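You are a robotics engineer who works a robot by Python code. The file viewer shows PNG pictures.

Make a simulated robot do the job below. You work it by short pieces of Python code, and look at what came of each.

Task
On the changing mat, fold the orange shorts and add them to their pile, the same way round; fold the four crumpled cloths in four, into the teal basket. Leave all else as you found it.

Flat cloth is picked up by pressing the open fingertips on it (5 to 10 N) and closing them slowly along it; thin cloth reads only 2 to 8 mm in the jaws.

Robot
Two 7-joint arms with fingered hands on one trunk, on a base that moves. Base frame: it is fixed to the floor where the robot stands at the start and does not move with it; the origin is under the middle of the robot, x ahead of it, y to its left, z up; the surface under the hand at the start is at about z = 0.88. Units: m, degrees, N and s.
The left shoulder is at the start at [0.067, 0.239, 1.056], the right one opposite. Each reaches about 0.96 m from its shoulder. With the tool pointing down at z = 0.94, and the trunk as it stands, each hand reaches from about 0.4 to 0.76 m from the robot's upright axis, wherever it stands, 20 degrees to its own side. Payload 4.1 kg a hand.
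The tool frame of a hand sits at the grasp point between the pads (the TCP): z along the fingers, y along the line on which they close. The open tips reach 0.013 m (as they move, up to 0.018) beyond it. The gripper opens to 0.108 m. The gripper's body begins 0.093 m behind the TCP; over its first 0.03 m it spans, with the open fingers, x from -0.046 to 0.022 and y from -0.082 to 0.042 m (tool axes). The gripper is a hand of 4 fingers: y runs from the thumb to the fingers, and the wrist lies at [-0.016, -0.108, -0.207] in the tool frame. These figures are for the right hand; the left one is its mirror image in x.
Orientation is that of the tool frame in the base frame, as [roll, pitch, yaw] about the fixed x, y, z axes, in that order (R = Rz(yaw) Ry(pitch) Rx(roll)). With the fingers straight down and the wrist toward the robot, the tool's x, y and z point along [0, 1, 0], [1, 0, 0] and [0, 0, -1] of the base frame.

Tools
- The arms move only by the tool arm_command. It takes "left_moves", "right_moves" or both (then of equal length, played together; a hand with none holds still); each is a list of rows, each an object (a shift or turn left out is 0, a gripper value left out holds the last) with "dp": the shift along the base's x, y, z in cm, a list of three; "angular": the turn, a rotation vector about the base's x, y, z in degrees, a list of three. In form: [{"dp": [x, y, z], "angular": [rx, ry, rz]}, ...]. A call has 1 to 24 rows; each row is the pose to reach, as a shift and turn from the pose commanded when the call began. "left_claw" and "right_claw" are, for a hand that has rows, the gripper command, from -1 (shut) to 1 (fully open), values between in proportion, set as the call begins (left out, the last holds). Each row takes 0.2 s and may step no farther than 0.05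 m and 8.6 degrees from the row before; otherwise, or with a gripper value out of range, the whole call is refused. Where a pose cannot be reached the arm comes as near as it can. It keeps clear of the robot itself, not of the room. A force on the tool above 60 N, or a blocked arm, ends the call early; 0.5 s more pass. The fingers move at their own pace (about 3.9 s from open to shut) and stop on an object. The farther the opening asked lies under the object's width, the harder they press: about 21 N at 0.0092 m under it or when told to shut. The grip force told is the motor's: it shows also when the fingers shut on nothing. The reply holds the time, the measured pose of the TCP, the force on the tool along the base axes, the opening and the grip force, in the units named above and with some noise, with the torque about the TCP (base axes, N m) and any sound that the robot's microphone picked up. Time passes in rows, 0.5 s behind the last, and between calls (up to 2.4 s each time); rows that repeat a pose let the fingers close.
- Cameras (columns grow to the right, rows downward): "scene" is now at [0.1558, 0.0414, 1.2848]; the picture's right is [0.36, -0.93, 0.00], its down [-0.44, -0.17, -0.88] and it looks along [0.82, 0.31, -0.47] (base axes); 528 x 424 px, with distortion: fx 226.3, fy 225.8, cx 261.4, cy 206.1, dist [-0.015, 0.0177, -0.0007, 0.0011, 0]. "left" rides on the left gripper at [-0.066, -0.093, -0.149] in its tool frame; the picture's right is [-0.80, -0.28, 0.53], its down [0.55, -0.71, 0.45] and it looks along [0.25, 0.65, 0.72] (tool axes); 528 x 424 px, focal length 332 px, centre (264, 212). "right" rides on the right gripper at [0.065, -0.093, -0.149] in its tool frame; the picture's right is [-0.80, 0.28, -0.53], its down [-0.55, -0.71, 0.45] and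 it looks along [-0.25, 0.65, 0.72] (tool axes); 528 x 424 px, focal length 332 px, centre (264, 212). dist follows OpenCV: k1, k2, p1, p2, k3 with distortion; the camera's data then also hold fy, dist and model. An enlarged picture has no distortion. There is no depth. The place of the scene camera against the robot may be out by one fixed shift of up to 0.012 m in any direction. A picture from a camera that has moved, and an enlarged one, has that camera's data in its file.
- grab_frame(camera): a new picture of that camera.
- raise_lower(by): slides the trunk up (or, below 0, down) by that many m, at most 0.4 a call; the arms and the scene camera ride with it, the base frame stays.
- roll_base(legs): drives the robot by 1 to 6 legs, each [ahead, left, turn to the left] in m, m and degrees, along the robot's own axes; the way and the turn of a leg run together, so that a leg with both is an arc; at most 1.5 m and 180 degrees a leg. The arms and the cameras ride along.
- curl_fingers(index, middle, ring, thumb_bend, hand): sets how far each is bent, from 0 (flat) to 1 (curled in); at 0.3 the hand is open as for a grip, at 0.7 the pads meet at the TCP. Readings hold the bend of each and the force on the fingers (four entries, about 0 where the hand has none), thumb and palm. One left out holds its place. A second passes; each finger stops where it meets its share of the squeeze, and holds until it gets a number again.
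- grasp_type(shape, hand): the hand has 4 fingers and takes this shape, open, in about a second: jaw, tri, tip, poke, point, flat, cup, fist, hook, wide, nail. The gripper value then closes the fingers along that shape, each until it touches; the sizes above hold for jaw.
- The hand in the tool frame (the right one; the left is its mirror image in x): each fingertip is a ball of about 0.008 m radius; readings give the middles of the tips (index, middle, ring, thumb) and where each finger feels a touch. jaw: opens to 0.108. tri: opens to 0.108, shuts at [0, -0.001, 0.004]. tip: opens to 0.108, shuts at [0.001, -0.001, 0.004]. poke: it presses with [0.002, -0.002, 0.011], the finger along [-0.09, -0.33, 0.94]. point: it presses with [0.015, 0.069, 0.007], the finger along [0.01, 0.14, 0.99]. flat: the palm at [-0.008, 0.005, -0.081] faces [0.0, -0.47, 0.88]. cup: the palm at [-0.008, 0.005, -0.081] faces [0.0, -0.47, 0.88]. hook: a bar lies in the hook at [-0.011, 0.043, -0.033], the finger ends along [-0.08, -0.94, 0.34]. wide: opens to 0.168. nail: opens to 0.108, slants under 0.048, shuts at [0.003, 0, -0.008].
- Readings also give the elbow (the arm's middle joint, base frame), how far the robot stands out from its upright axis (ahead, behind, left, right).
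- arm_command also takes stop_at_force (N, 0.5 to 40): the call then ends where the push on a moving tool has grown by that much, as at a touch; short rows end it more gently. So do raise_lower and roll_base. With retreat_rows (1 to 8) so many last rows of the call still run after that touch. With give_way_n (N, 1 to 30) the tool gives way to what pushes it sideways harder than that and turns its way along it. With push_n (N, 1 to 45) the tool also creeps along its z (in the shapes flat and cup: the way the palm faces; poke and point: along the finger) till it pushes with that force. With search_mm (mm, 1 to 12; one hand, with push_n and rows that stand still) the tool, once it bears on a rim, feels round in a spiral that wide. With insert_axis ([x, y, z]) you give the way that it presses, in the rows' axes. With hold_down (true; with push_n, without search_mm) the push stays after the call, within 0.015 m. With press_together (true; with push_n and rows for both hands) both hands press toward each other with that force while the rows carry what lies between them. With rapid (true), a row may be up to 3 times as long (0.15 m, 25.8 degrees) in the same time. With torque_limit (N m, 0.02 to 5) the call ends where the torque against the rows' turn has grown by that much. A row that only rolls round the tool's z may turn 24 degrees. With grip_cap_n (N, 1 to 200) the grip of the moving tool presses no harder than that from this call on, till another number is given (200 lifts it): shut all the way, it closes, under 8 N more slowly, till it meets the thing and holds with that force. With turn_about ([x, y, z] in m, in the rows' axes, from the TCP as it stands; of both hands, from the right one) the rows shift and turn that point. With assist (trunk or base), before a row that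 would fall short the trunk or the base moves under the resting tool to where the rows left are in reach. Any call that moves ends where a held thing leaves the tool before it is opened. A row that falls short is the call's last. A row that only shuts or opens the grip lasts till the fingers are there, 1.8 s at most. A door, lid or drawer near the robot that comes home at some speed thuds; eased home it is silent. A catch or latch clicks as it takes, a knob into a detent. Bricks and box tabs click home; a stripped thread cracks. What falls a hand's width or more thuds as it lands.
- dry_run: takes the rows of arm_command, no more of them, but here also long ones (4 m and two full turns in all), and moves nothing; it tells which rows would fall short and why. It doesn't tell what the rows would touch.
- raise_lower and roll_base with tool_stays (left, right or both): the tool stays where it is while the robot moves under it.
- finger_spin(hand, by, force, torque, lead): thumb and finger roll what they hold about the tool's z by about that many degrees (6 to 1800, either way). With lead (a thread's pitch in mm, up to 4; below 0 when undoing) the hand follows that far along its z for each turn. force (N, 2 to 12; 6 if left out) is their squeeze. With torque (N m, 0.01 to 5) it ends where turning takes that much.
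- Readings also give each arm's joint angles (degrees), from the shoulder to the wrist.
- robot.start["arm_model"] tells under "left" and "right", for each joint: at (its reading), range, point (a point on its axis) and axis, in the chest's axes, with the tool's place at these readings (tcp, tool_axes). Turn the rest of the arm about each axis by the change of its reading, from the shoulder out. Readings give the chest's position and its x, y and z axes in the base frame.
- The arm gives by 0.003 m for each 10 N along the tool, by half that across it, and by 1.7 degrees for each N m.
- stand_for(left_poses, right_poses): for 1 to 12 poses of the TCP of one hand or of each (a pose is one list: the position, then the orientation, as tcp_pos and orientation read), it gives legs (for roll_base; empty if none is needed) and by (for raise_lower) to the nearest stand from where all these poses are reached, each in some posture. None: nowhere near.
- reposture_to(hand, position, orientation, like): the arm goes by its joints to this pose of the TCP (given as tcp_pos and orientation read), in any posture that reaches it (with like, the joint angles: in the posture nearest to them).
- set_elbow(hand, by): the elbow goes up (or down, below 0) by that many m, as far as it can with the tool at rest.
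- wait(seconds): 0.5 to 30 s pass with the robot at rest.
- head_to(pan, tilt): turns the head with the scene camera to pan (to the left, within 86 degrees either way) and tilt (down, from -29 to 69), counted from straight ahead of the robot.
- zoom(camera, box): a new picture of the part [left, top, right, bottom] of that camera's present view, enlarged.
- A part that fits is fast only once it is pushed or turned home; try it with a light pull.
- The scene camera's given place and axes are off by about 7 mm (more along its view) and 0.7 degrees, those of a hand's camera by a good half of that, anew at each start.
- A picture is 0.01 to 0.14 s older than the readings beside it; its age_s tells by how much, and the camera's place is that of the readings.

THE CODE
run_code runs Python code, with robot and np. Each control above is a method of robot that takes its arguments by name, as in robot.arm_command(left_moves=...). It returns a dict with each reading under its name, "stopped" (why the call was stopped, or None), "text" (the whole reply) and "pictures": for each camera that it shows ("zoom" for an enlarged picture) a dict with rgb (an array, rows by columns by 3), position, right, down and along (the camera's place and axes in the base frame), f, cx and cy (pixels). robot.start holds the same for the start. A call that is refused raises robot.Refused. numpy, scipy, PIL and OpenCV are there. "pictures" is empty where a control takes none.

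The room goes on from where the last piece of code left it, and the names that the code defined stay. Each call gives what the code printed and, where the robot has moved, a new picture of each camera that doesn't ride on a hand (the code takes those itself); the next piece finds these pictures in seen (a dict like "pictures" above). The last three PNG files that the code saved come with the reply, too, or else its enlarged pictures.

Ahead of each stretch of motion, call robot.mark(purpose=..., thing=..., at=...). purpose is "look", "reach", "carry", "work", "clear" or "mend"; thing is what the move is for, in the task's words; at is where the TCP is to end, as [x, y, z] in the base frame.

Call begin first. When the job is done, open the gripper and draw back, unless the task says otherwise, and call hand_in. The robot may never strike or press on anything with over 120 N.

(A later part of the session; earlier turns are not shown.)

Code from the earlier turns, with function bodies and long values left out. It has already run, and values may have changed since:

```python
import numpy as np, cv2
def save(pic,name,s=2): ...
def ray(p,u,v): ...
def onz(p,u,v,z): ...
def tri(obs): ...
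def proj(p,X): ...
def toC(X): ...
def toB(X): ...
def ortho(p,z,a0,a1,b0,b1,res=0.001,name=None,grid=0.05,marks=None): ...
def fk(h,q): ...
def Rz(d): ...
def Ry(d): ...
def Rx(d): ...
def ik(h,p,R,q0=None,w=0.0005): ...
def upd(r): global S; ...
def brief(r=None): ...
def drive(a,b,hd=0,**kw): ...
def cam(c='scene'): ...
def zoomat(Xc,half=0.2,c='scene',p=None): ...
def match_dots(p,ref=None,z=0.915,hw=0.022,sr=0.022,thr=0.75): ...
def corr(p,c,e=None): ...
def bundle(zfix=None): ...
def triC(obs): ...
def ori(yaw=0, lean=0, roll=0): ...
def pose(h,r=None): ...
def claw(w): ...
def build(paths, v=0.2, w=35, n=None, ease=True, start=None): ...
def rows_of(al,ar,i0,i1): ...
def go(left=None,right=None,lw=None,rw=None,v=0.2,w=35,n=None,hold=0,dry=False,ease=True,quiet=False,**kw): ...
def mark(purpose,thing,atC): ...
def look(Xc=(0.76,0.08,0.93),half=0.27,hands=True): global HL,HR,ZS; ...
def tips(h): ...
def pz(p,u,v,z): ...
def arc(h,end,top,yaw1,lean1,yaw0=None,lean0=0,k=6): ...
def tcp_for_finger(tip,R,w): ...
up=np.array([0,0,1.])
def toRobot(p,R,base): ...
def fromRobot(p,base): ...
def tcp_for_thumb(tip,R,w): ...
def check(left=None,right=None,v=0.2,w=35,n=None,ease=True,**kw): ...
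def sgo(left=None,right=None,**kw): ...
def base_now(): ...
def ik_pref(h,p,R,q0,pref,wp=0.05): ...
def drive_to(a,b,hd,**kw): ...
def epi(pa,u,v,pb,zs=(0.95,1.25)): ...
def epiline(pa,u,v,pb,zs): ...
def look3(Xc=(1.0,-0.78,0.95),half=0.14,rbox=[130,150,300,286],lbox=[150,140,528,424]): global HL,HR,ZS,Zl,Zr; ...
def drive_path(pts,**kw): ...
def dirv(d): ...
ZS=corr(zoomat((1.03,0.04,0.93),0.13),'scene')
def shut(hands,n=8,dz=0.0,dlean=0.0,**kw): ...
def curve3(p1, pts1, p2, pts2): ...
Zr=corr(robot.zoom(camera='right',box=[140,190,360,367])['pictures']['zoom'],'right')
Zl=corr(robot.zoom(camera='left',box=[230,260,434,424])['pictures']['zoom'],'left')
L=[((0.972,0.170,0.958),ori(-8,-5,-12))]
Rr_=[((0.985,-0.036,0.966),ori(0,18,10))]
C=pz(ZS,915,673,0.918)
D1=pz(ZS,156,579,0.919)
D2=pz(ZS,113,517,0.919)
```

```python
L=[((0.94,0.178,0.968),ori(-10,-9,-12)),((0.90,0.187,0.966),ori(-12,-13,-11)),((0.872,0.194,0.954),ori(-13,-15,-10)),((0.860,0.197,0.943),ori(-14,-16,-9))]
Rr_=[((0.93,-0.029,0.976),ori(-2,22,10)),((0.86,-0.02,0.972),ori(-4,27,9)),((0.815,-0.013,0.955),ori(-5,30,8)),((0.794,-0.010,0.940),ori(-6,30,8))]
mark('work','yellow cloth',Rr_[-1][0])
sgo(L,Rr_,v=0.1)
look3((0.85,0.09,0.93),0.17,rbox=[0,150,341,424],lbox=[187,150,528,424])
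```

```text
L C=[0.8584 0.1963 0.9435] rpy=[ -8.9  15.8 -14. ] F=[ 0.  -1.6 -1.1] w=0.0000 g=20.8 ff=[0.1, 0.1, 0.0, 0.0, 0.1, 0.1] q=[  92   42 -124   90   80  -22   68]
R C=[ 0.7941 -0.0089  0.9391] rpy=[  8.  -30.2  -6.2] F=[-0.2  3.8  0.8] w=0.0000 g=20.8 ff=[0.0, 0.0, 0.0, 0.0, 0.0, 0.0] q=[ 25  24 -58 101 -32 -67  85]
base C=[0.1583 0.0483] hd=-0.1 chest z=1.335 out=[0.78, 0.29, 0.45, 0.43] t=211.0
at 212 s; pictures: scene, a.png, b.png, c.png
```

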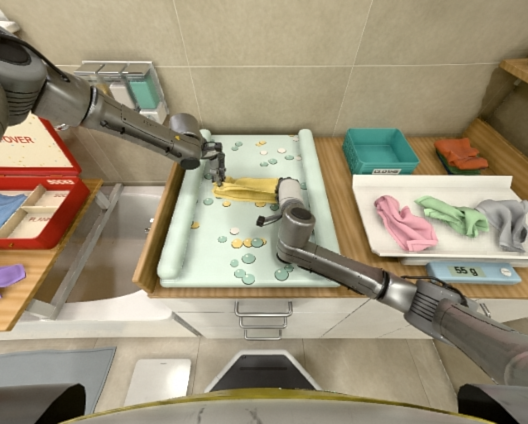

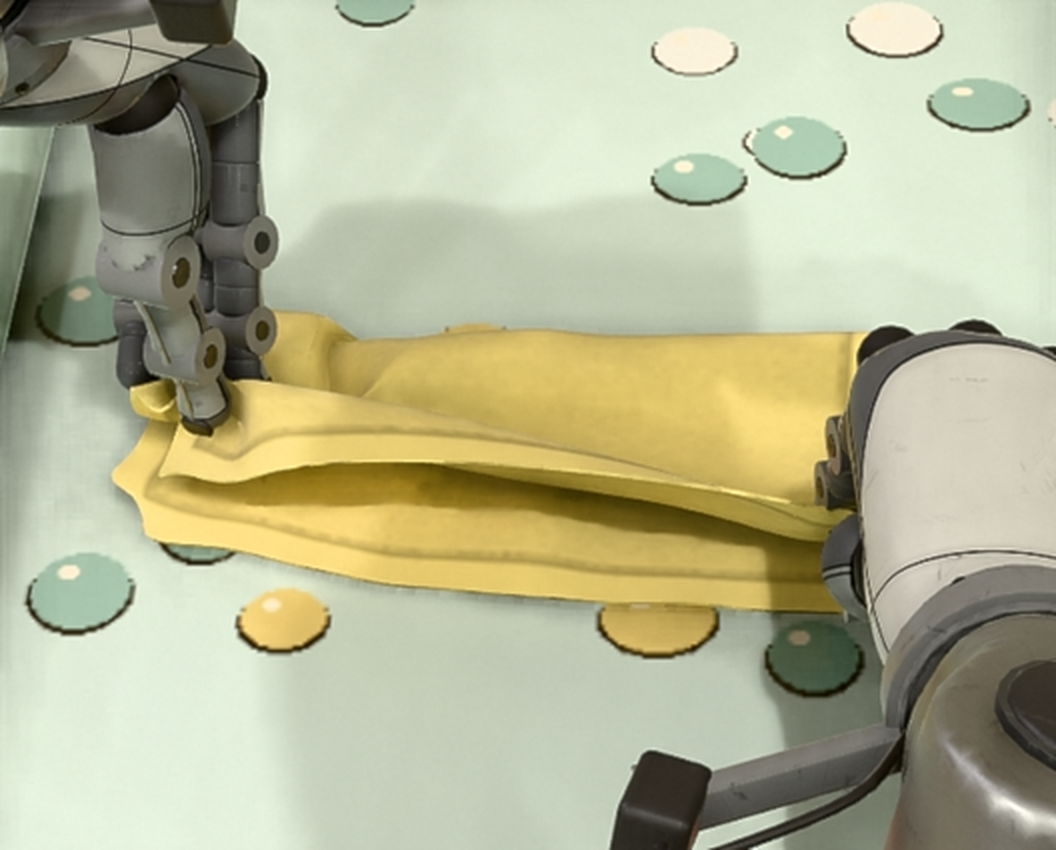

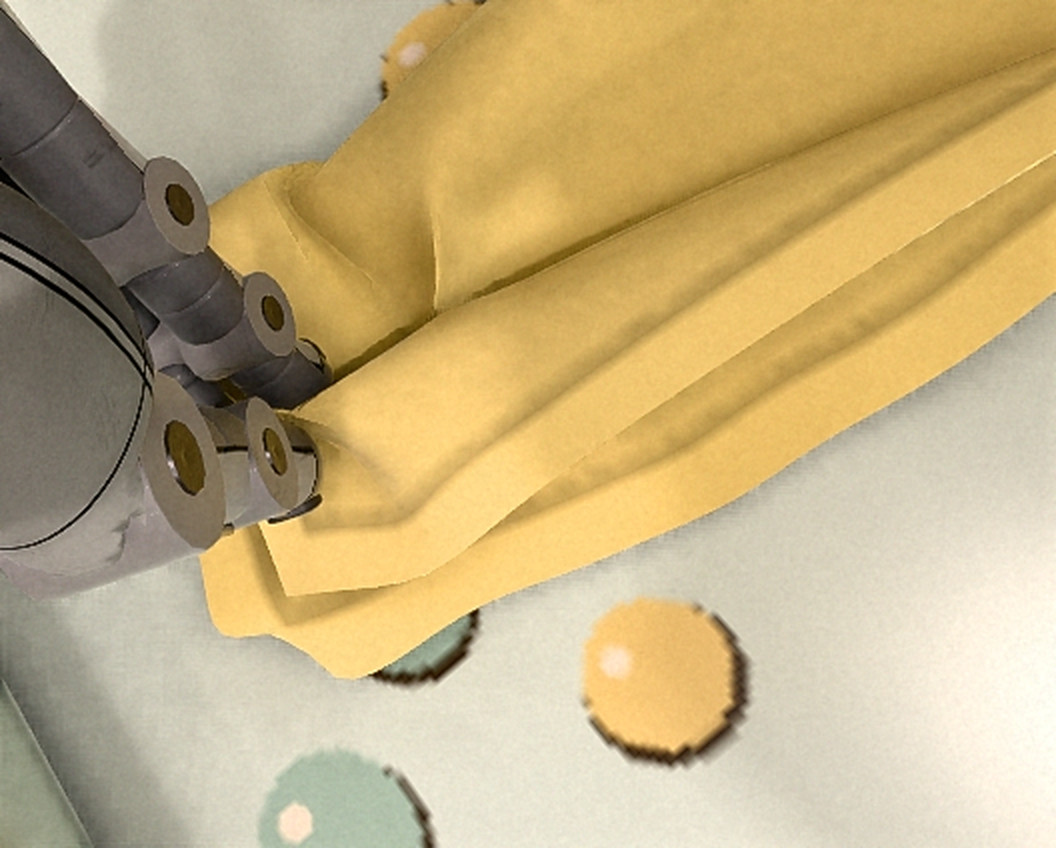

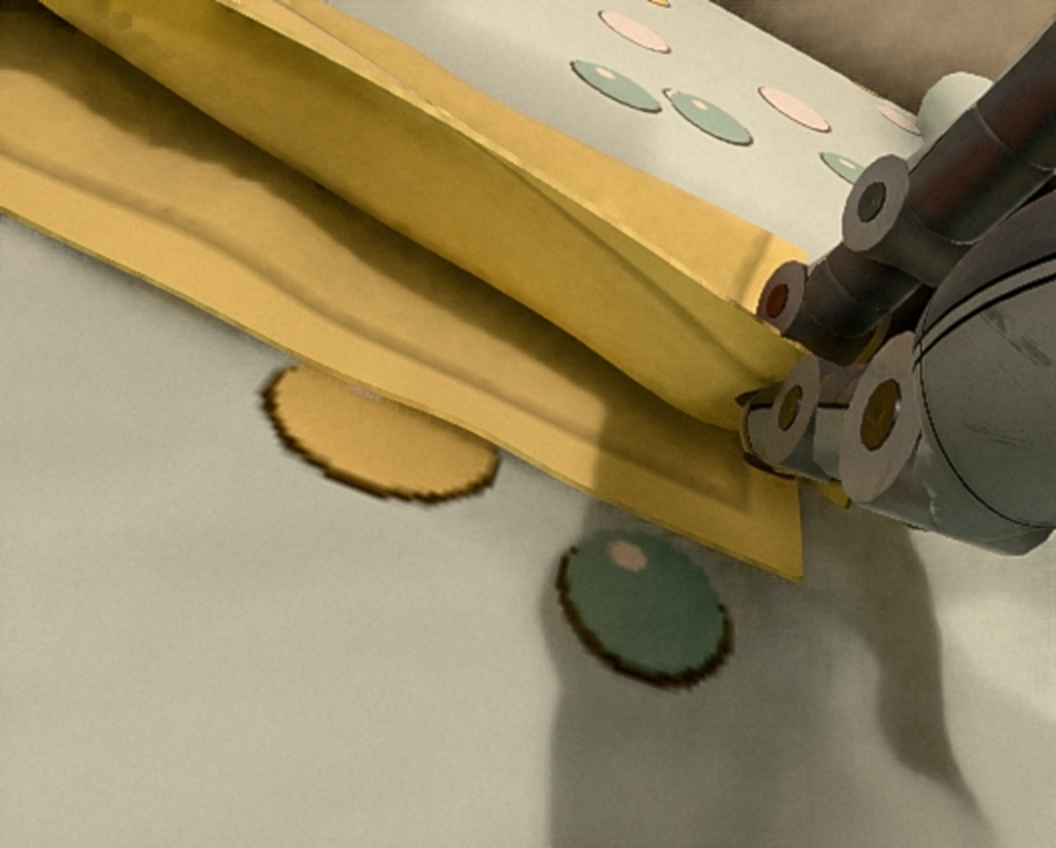

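```python
for uv in [(290,313),(360,340),(500,330),(650,334),(850,332)]: print('fold',pz(ZS,*uv,0.925))
for uv in [(160,541),(380,584),(600,600),(830,611)]: print('edge',pz(ZS,*uv,0.918))
print('C',pz(Zr,802,582,0.918),'A',triC([(ZS,159,475),(Zl,286,597)]))
print(tips('left'),tips('right'))
ortho(ZS,0.92,0.74,0.96,-0.08,0.26,0.0004,'a.png',grid=0.02);
```

```text
fold [0.9037 0.1794 0.925 ]
fold [0.8909 0.1549 0.925 ]
fold [0.8956 0.1086 0.925 ]
fold [0.8937 0.0587 0.925 ]
fold [ 0.8946 -0.0078  0.925 ]
edge [0.8093 0.2121 0.918 ]
edge [0.7917 0.1417 0.918 ]
edge [0.7854 0.0734 0.918 ]
edge [0.781  0.0028 0.918 ]
C [ 0.7787 -0.02    0.918 ] A (array([0.8299, 0.2142, 0.926 ]), array([0.0005, 0.0005]))
[[0.8554 0.1872 0.9409]
 [0.8607 0.2053 0.9386]
 [0.8639 0.2221 0.939 ]
 [0.8457 0.1988 0.943 ]] [[ 0.803   0.0013  0.9381]
 [ 0.7967 -0.0194  0.9362]
 [ 0.7931 -0.0368  0.9349]
 [ 0.7939 -0.0068  0.9354]]
at 212 s; pictures: a.png
```

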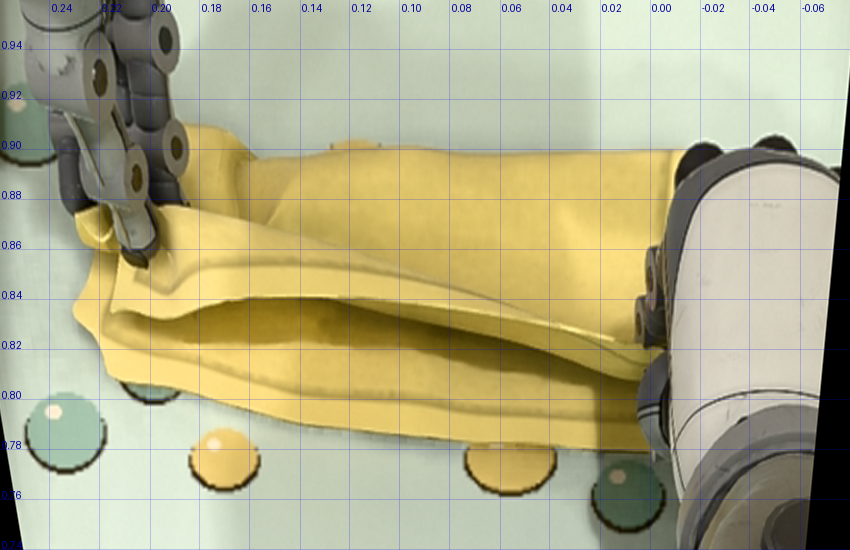

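```python
L=[((0.90,0.188,0.96),ori(-14,-14,-9)),((0.958,0.176,0.957),ori(-14,-10,-9)),((0.925,0.18,0.958),ori(-14,-13,-9)),((0.888,0.184,0.942),ori(-14,-16,-9))]
Rr_=[((0.84,-0.012,0.965),ori(-6,29,8)),((0.915,-0.025,0.972),ori(-6,26,8)),((0.855,-0.017,0.967),ori(-6,29,8)),((0.797,-0.007,0.939),ori(-6,30,8))]
mark('mend','yellow cloth',L[-1][0])
sgo(L,Rr_,v=0.11)
look3((0.85,0.09,0.93),0.17,rbox=[0,150,341,424],lbox=[187,150,528,424])
ortho(ZS,0.92,0.74,0.96,-0.08,0.26,0.0004,'a.png',grid=0.02);
```

```text
L C=[0.8883 0.1845 0.941 ] rpy=[ -8.9  16.3 -13.8] F=[-1.8  0.4 -0.9] w=0.0000 g=21.0 ff=[0.0, 0.0, 0.0, 0.0, 0.1, 0.0] q=[  91   37 -122   81   92  -25   55]
R C=[ 0.7975 -0.0076  0.9397] rpy=[  8.2 -29.8  -6.1] F=[-1.9  4.3 -0.1] w=0.0000 g=20.9 ff=[0.0, 0.0, 0.0, 0.0, 0.0, 0.0] q=[ 25  24 -58 101 -31 -67  84]
base C=[0.1583 0.0483] hd=-0.1 chest z=1.335 out=[0.81, 0.29, 0.42, 0.43] t=214.8
at 217 s; pictures: scene, b.png, c.png, a.png
```

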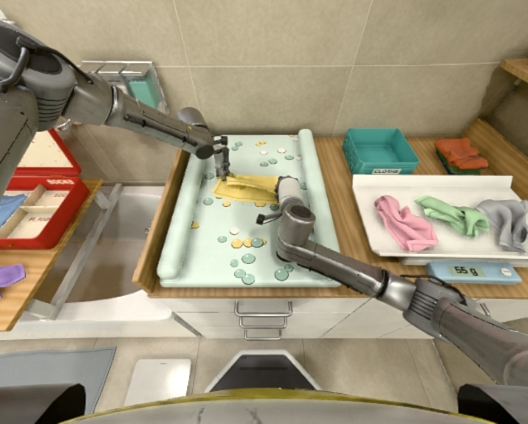

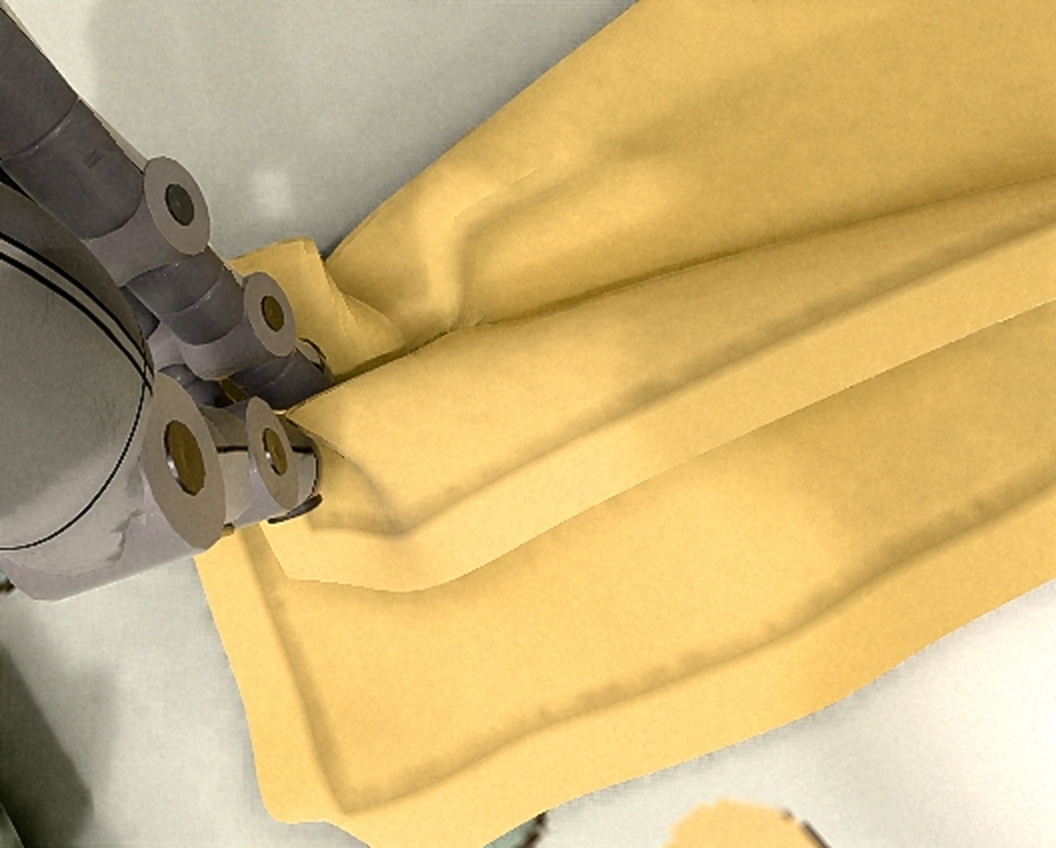

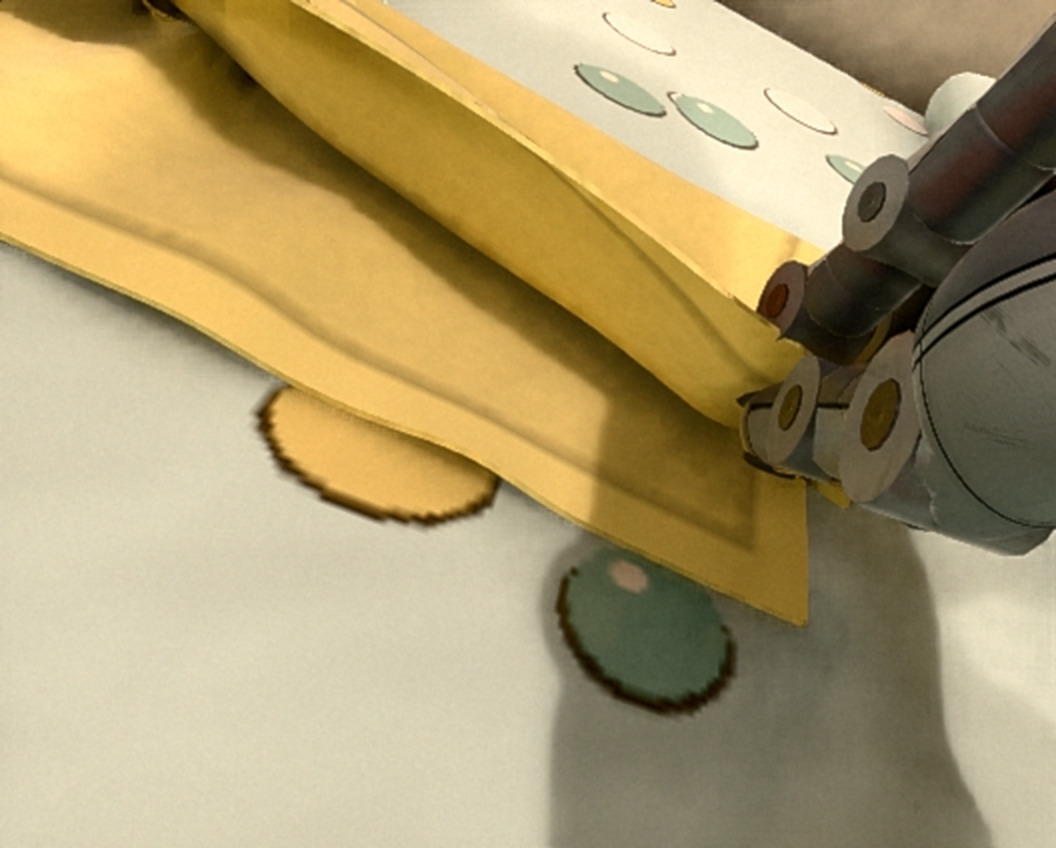

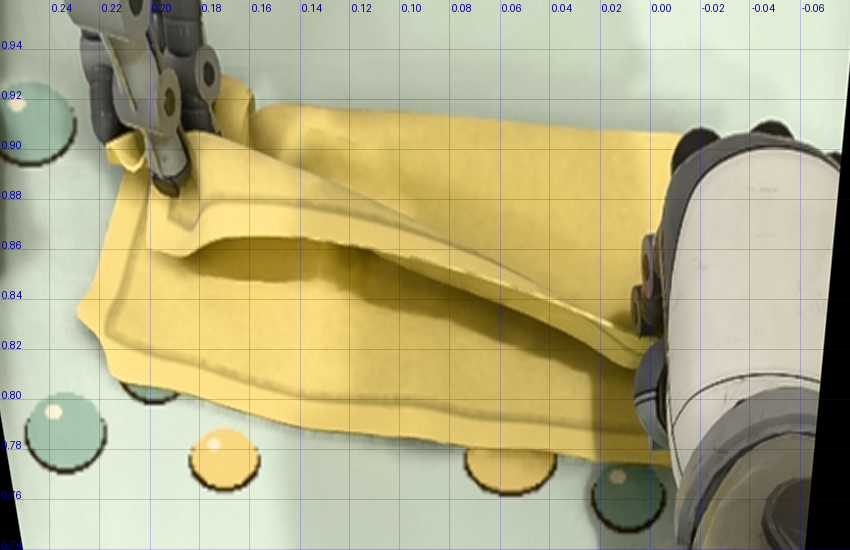

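```python
pl,Rl=pose('left');pr,Rr=pose('right')
u=dirv(-10)
Rl2=ori(-14,-14,-3)
L=[(pl-u*0.016+up*-0.002,Rl2),(pl-u*0.05+[0,0.004,-0.002],Rl2),(pl-u*0.088+[0,0.008,-0.002],Rl2)]
Rr_=[(pr-u*0.012+up*0.000,Rr),(pr-u*0.035+up*0.008,Rr),(pr-u*0.06+up*0.04+[0,-0.01,0],Rr)]
mark('clear','yellow cloth',L[-1][0])
sgo(L,Rr_,lw=0.03,rw=0.025,v=0.04)
print(tips('left'))
look3((0.85,0.09,0.93),0.17,rbox=[0,100,341,374],lbox=[187,100,528,374])
```

```text
L C=[0.8027 0.2074 0.9391] rpy=[ -2.9  13.9 -14.3] F=[-0.1  1.7  0. ] w=0.0294 g=0.1 ff=[0.0, 0.0, 0.0, 0.0, 0.0, 0.0] q=[  89   49 -122  103   52  -32   86]
R C=[ 0.7384 -0.0072  0.9795] rpy=[  8.3 -29.8  -6.2] F=[-1.7  0.2 -0.7] w=0.0257 g=0.0 ff=[0.0, 0.0, 0.0, 0.0, 0.0, 0.1] q=[ 22  25 -60 114 -32 -76  80]
base C=[0.1583 0.0483] hd=-0.1 chest z=1.335 out=[0.72, 0.29, 0.49, 0.44] t=220.7
[[0.8218 0.1926 0.9294]
 [0.826  0.2096 0.9288]
 [0.8307 0.2287 0.9312]
 [0.7801 0.2143 0.9424]]
at 221 s; pictures: scene, a.png, b.png, c.png
```

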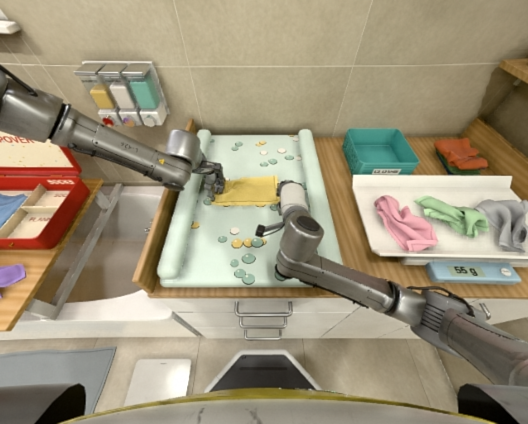

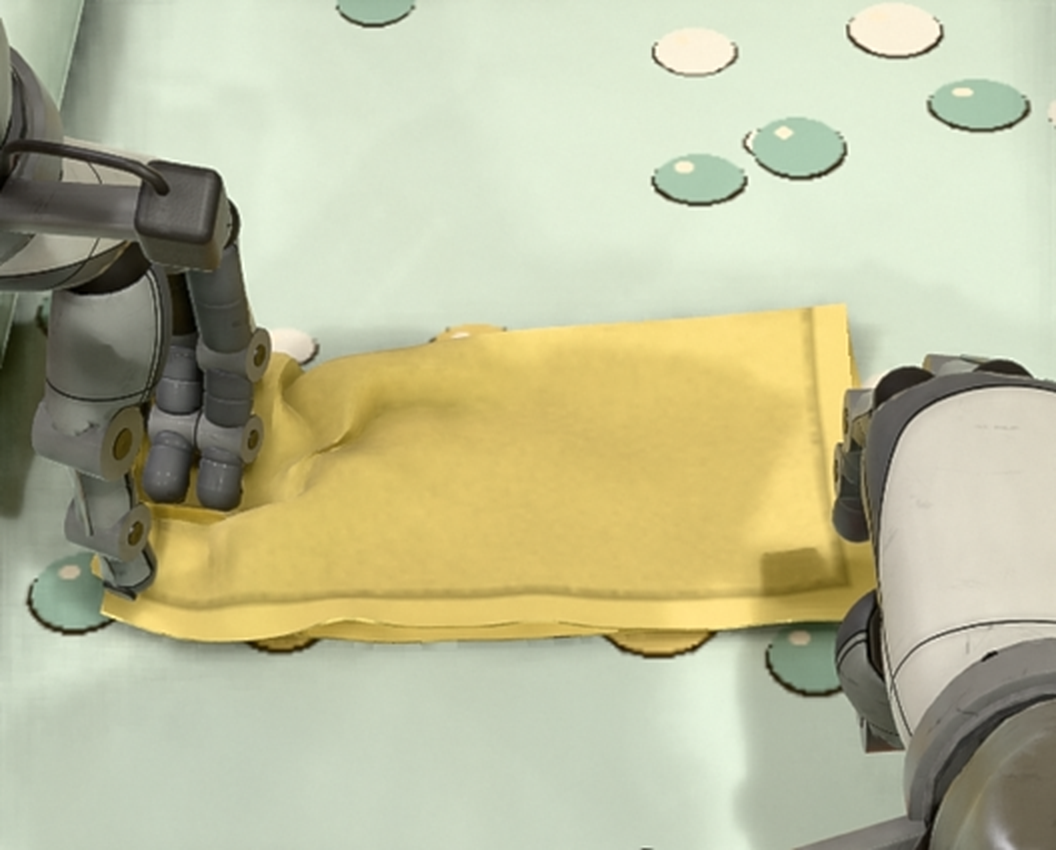

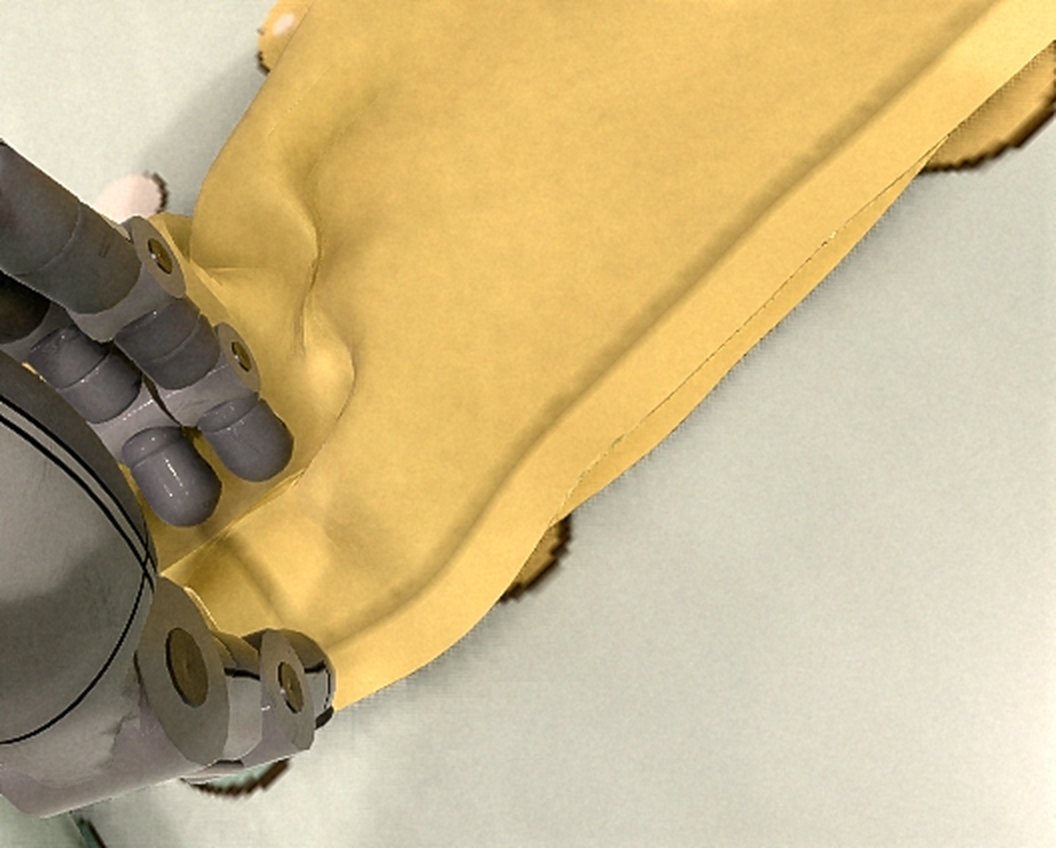

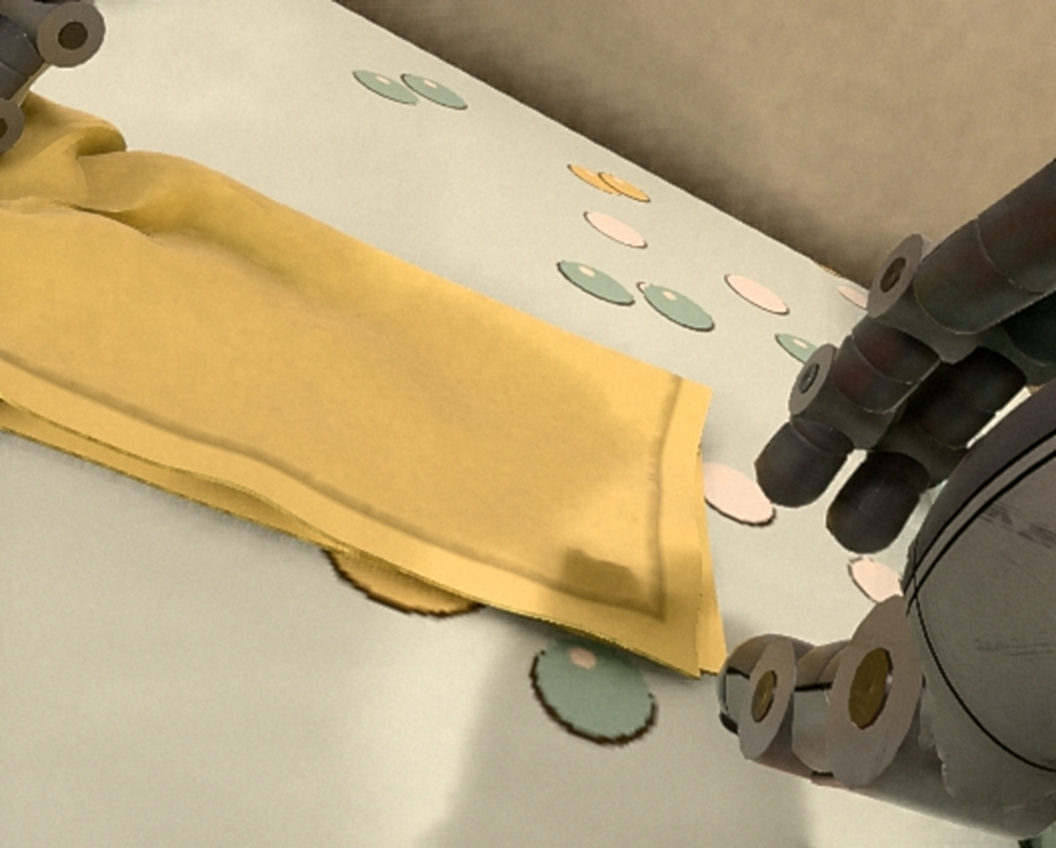

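```python
print('B',pz(Zr,698,676,0.921),'C',pz(Zr,724,672,0.918),'fold end',triC([(ZS,846,304),(Zr,711,388)]))
pl,Rl=pose('left');pr,Rr=pose('right')
L=[(pl+[0,0,0.04],Rl),((0.77,0.27,1.05),ori(-35,12,-10))]
Rr_=[(pr+[0.015,0.015,0.008],ori(12,24,7)),((0.828,0.103,0.975),ori(88,0,0))]
mark('reach','yellow cloth',Rr_[-1][0])
sgo(L,Rr_,rw=0.065,w=38)
look3((0.84,0.10,0.93),0.16,rbox=[60,100,401,374],lbox=[187,30,528,304])
ortho(ZS,0.92,0.74,0.96,-0.08,0.28,0.0004,'a.png',grid=0.02);
```

```text
B [ 0.7744 -0.0143  0.921 ] C [ 0.7831 -0.0225  0.918 ] fold end (array([ 0.9006, -0.0063,  0.9322]), array([0., 0.]))
L C=[0.7693 0.2709 1.0504] rpy=[-10.2 -11.8 -34.9] F=[-1.1  1.3 -0.5] w=0.0293 g=0.0 ff=[0.0, 0.0, 0.0, 0.1, 0.1, 0.0] q=[  74   78 -104  116   21   -9   78]
R C=[0.8283 0.1031 0.9753] rpy=[-0.2 -0.1 88.1] F=[-2.4  0.3  0.1] w=0.0638 g=0.1 ff=[0.0, 0.1, 0.1, 0.0, 0.1, 0.1] q=[ 79  28 -86  78 107 -40 -34]
base C=[0.1583 0.0483] hd=-0.2 chest z=1.337 out=[0.74, 0.29, 0.64, 0.37] t=224.1
at 224 s; pictures: scene, b.png, c.png, a.png
```

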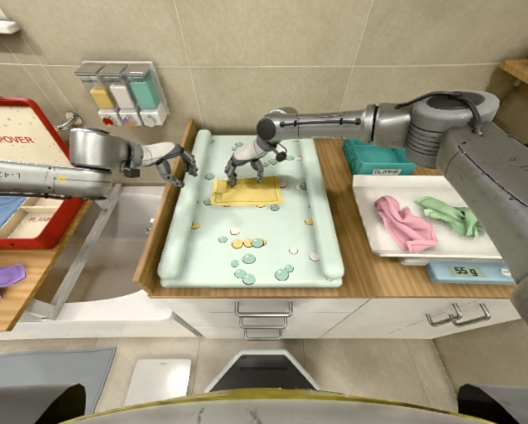

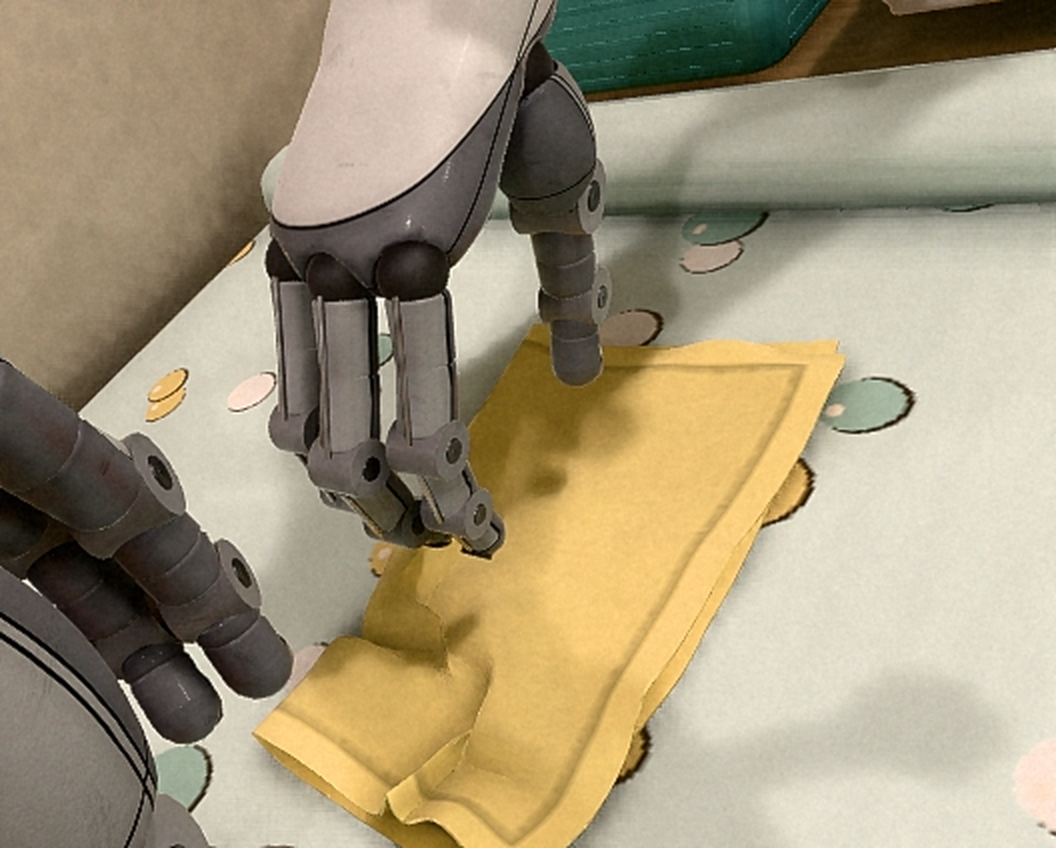

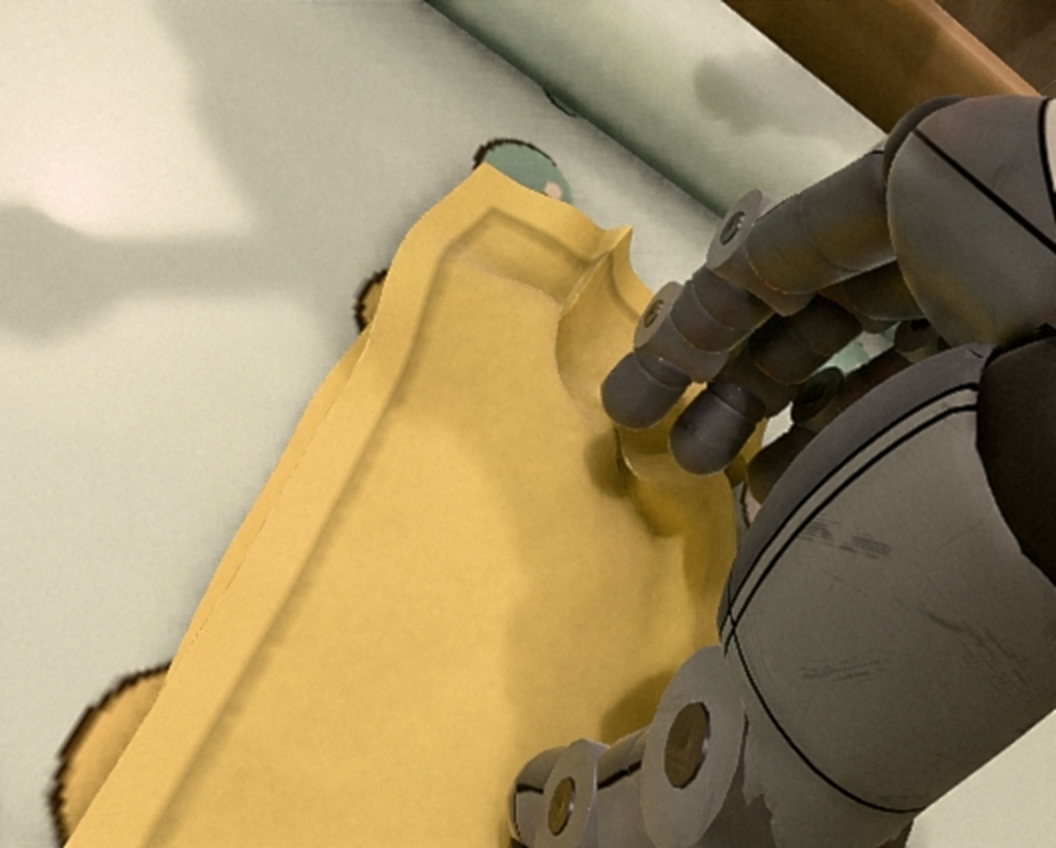

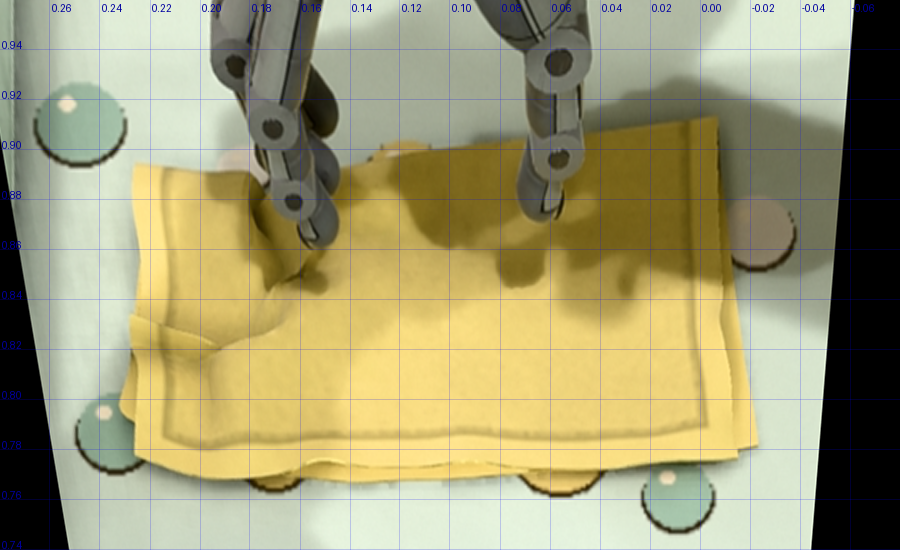

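```python
R=ori(91,0.8);g=np.array([0.831,0.109,0.9258])
mark('reach','yellow cloth',g)
sgo(right=[(g+up*0.012,R),(g,R)],v=0.07,hold=2)
print(tips('right'))
look3((0.84,0.10,0.93),0.16,rbox=[60,100,401,374],lbox=[187,30,528,304])
```

```text
L C=[0.7689 0.2712 1.0503] rpy=[-10.3 -11.8 -34.9] F=[-1.2  0.8  0.4] w=0.0293 g=0.0 ff=[0.0, 0.0, 0.0, 0.0, 0.0, 0.0] q=[  74   78 -104  116   21   -9   78]
R C=[0.8312 0.1096 0.929 ] rpy=[ 0.1 -0.8 90.8] F=[-2.2  0.5  9.4] w=0.0645 g=0.2 ff=[0.0, 0.0, 0.0, 0.0, 0.1, 0.0] q=[ 74  23 -83  69 108 -43 -44]
base C=[0.1583 0.0483] hd=-0.1 chest z=1.337 out=[0.74, 0.29, 0.64, 0.35] t=225.7
[[0.8217 0.1499 0.9252]
 [0.8409 0.1493 0.9251]
 [0.8588 0.1499 0.9285]
 [0.8361 0.0703 0.9253]]
at 226 s; pictures: scene, a.png, b.png, c.png
```

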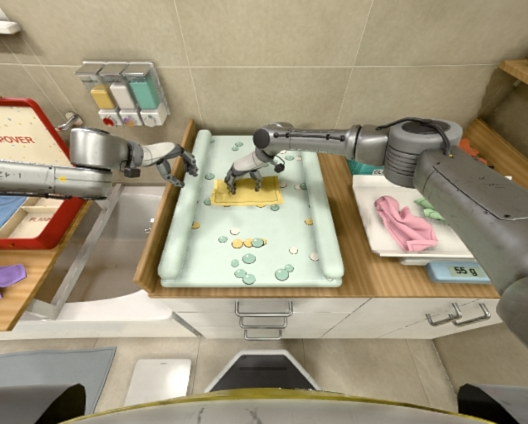

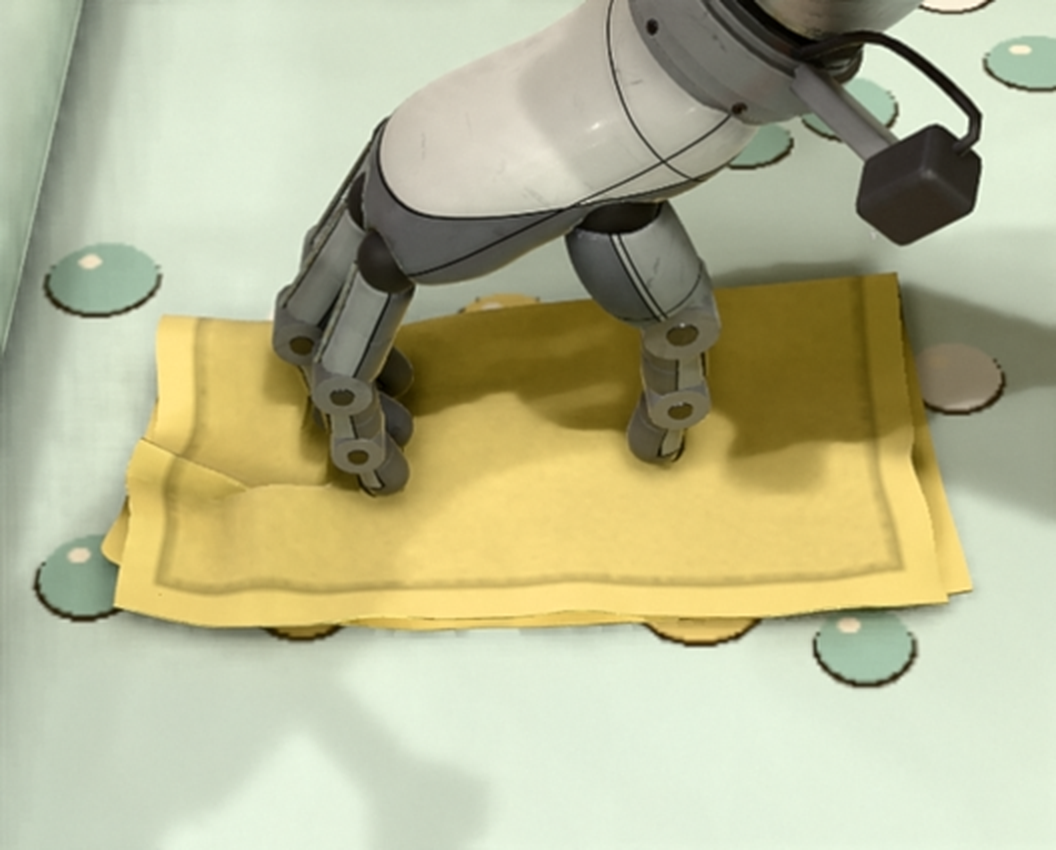

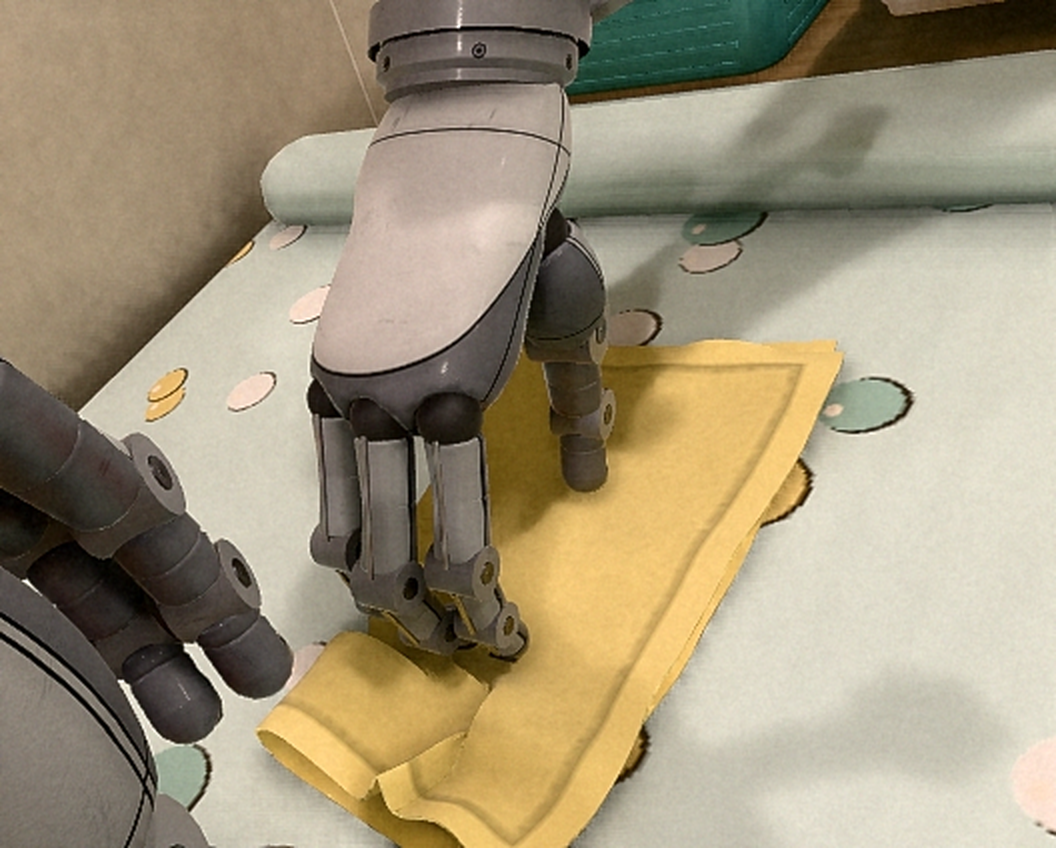

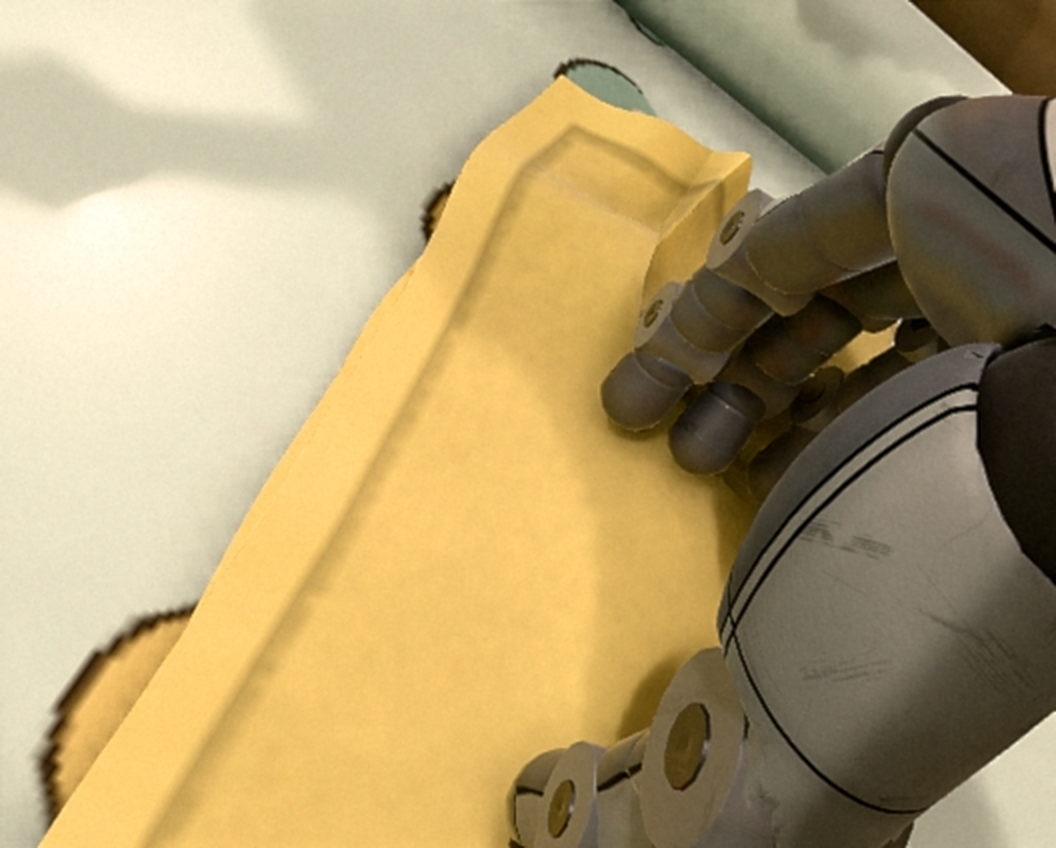

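```python
mark('work','yellow cloth',pose('right')[0])
shut(['right'],13,dz=0.0,dlean=1.2)
print(tips('right'))
look3((0.84,0.10,0.93),0.14,rbox=[60,100,401,374],lbox=[187,30,528,304])
```

```text
L C=[0.769  0.2711 1.0505] rpy=[-10.3 -11.8 -34.9] F=[-1.2  0.8  0.4] w=0.0293 g=0.0 ff=[0.0, 0.0, 0.0, 0.1, 0.0, 0.1] q=[  74   78 -104  116   21   -9   78]
R C=[0.8318 0.1089 0.9297] rpy=[ 0.1 -1.9 90.9] F=[-1.2 -0.5 11.2] w=0.0000 g=21.1 ff=[0.0, 0.1, 0.1, 0.0, 0.1, 0.1] q=[ 74  24 -82  69 108 -43 -46]
base C=[0.1583 0.0483] hd=-0.2 chest z=1.337 out=[0.75, 0.29, 0.64, 0.35] t=231.6
[[0.8206 0.1092 0.9261]
 [0.8419 0.1116 0.926 ]
 [0.8581 0.1092 0.9298]
 [0.832  0.0964 0.9252]]
at 232 s; pictures: scene, a.png, b.png, c.png
```

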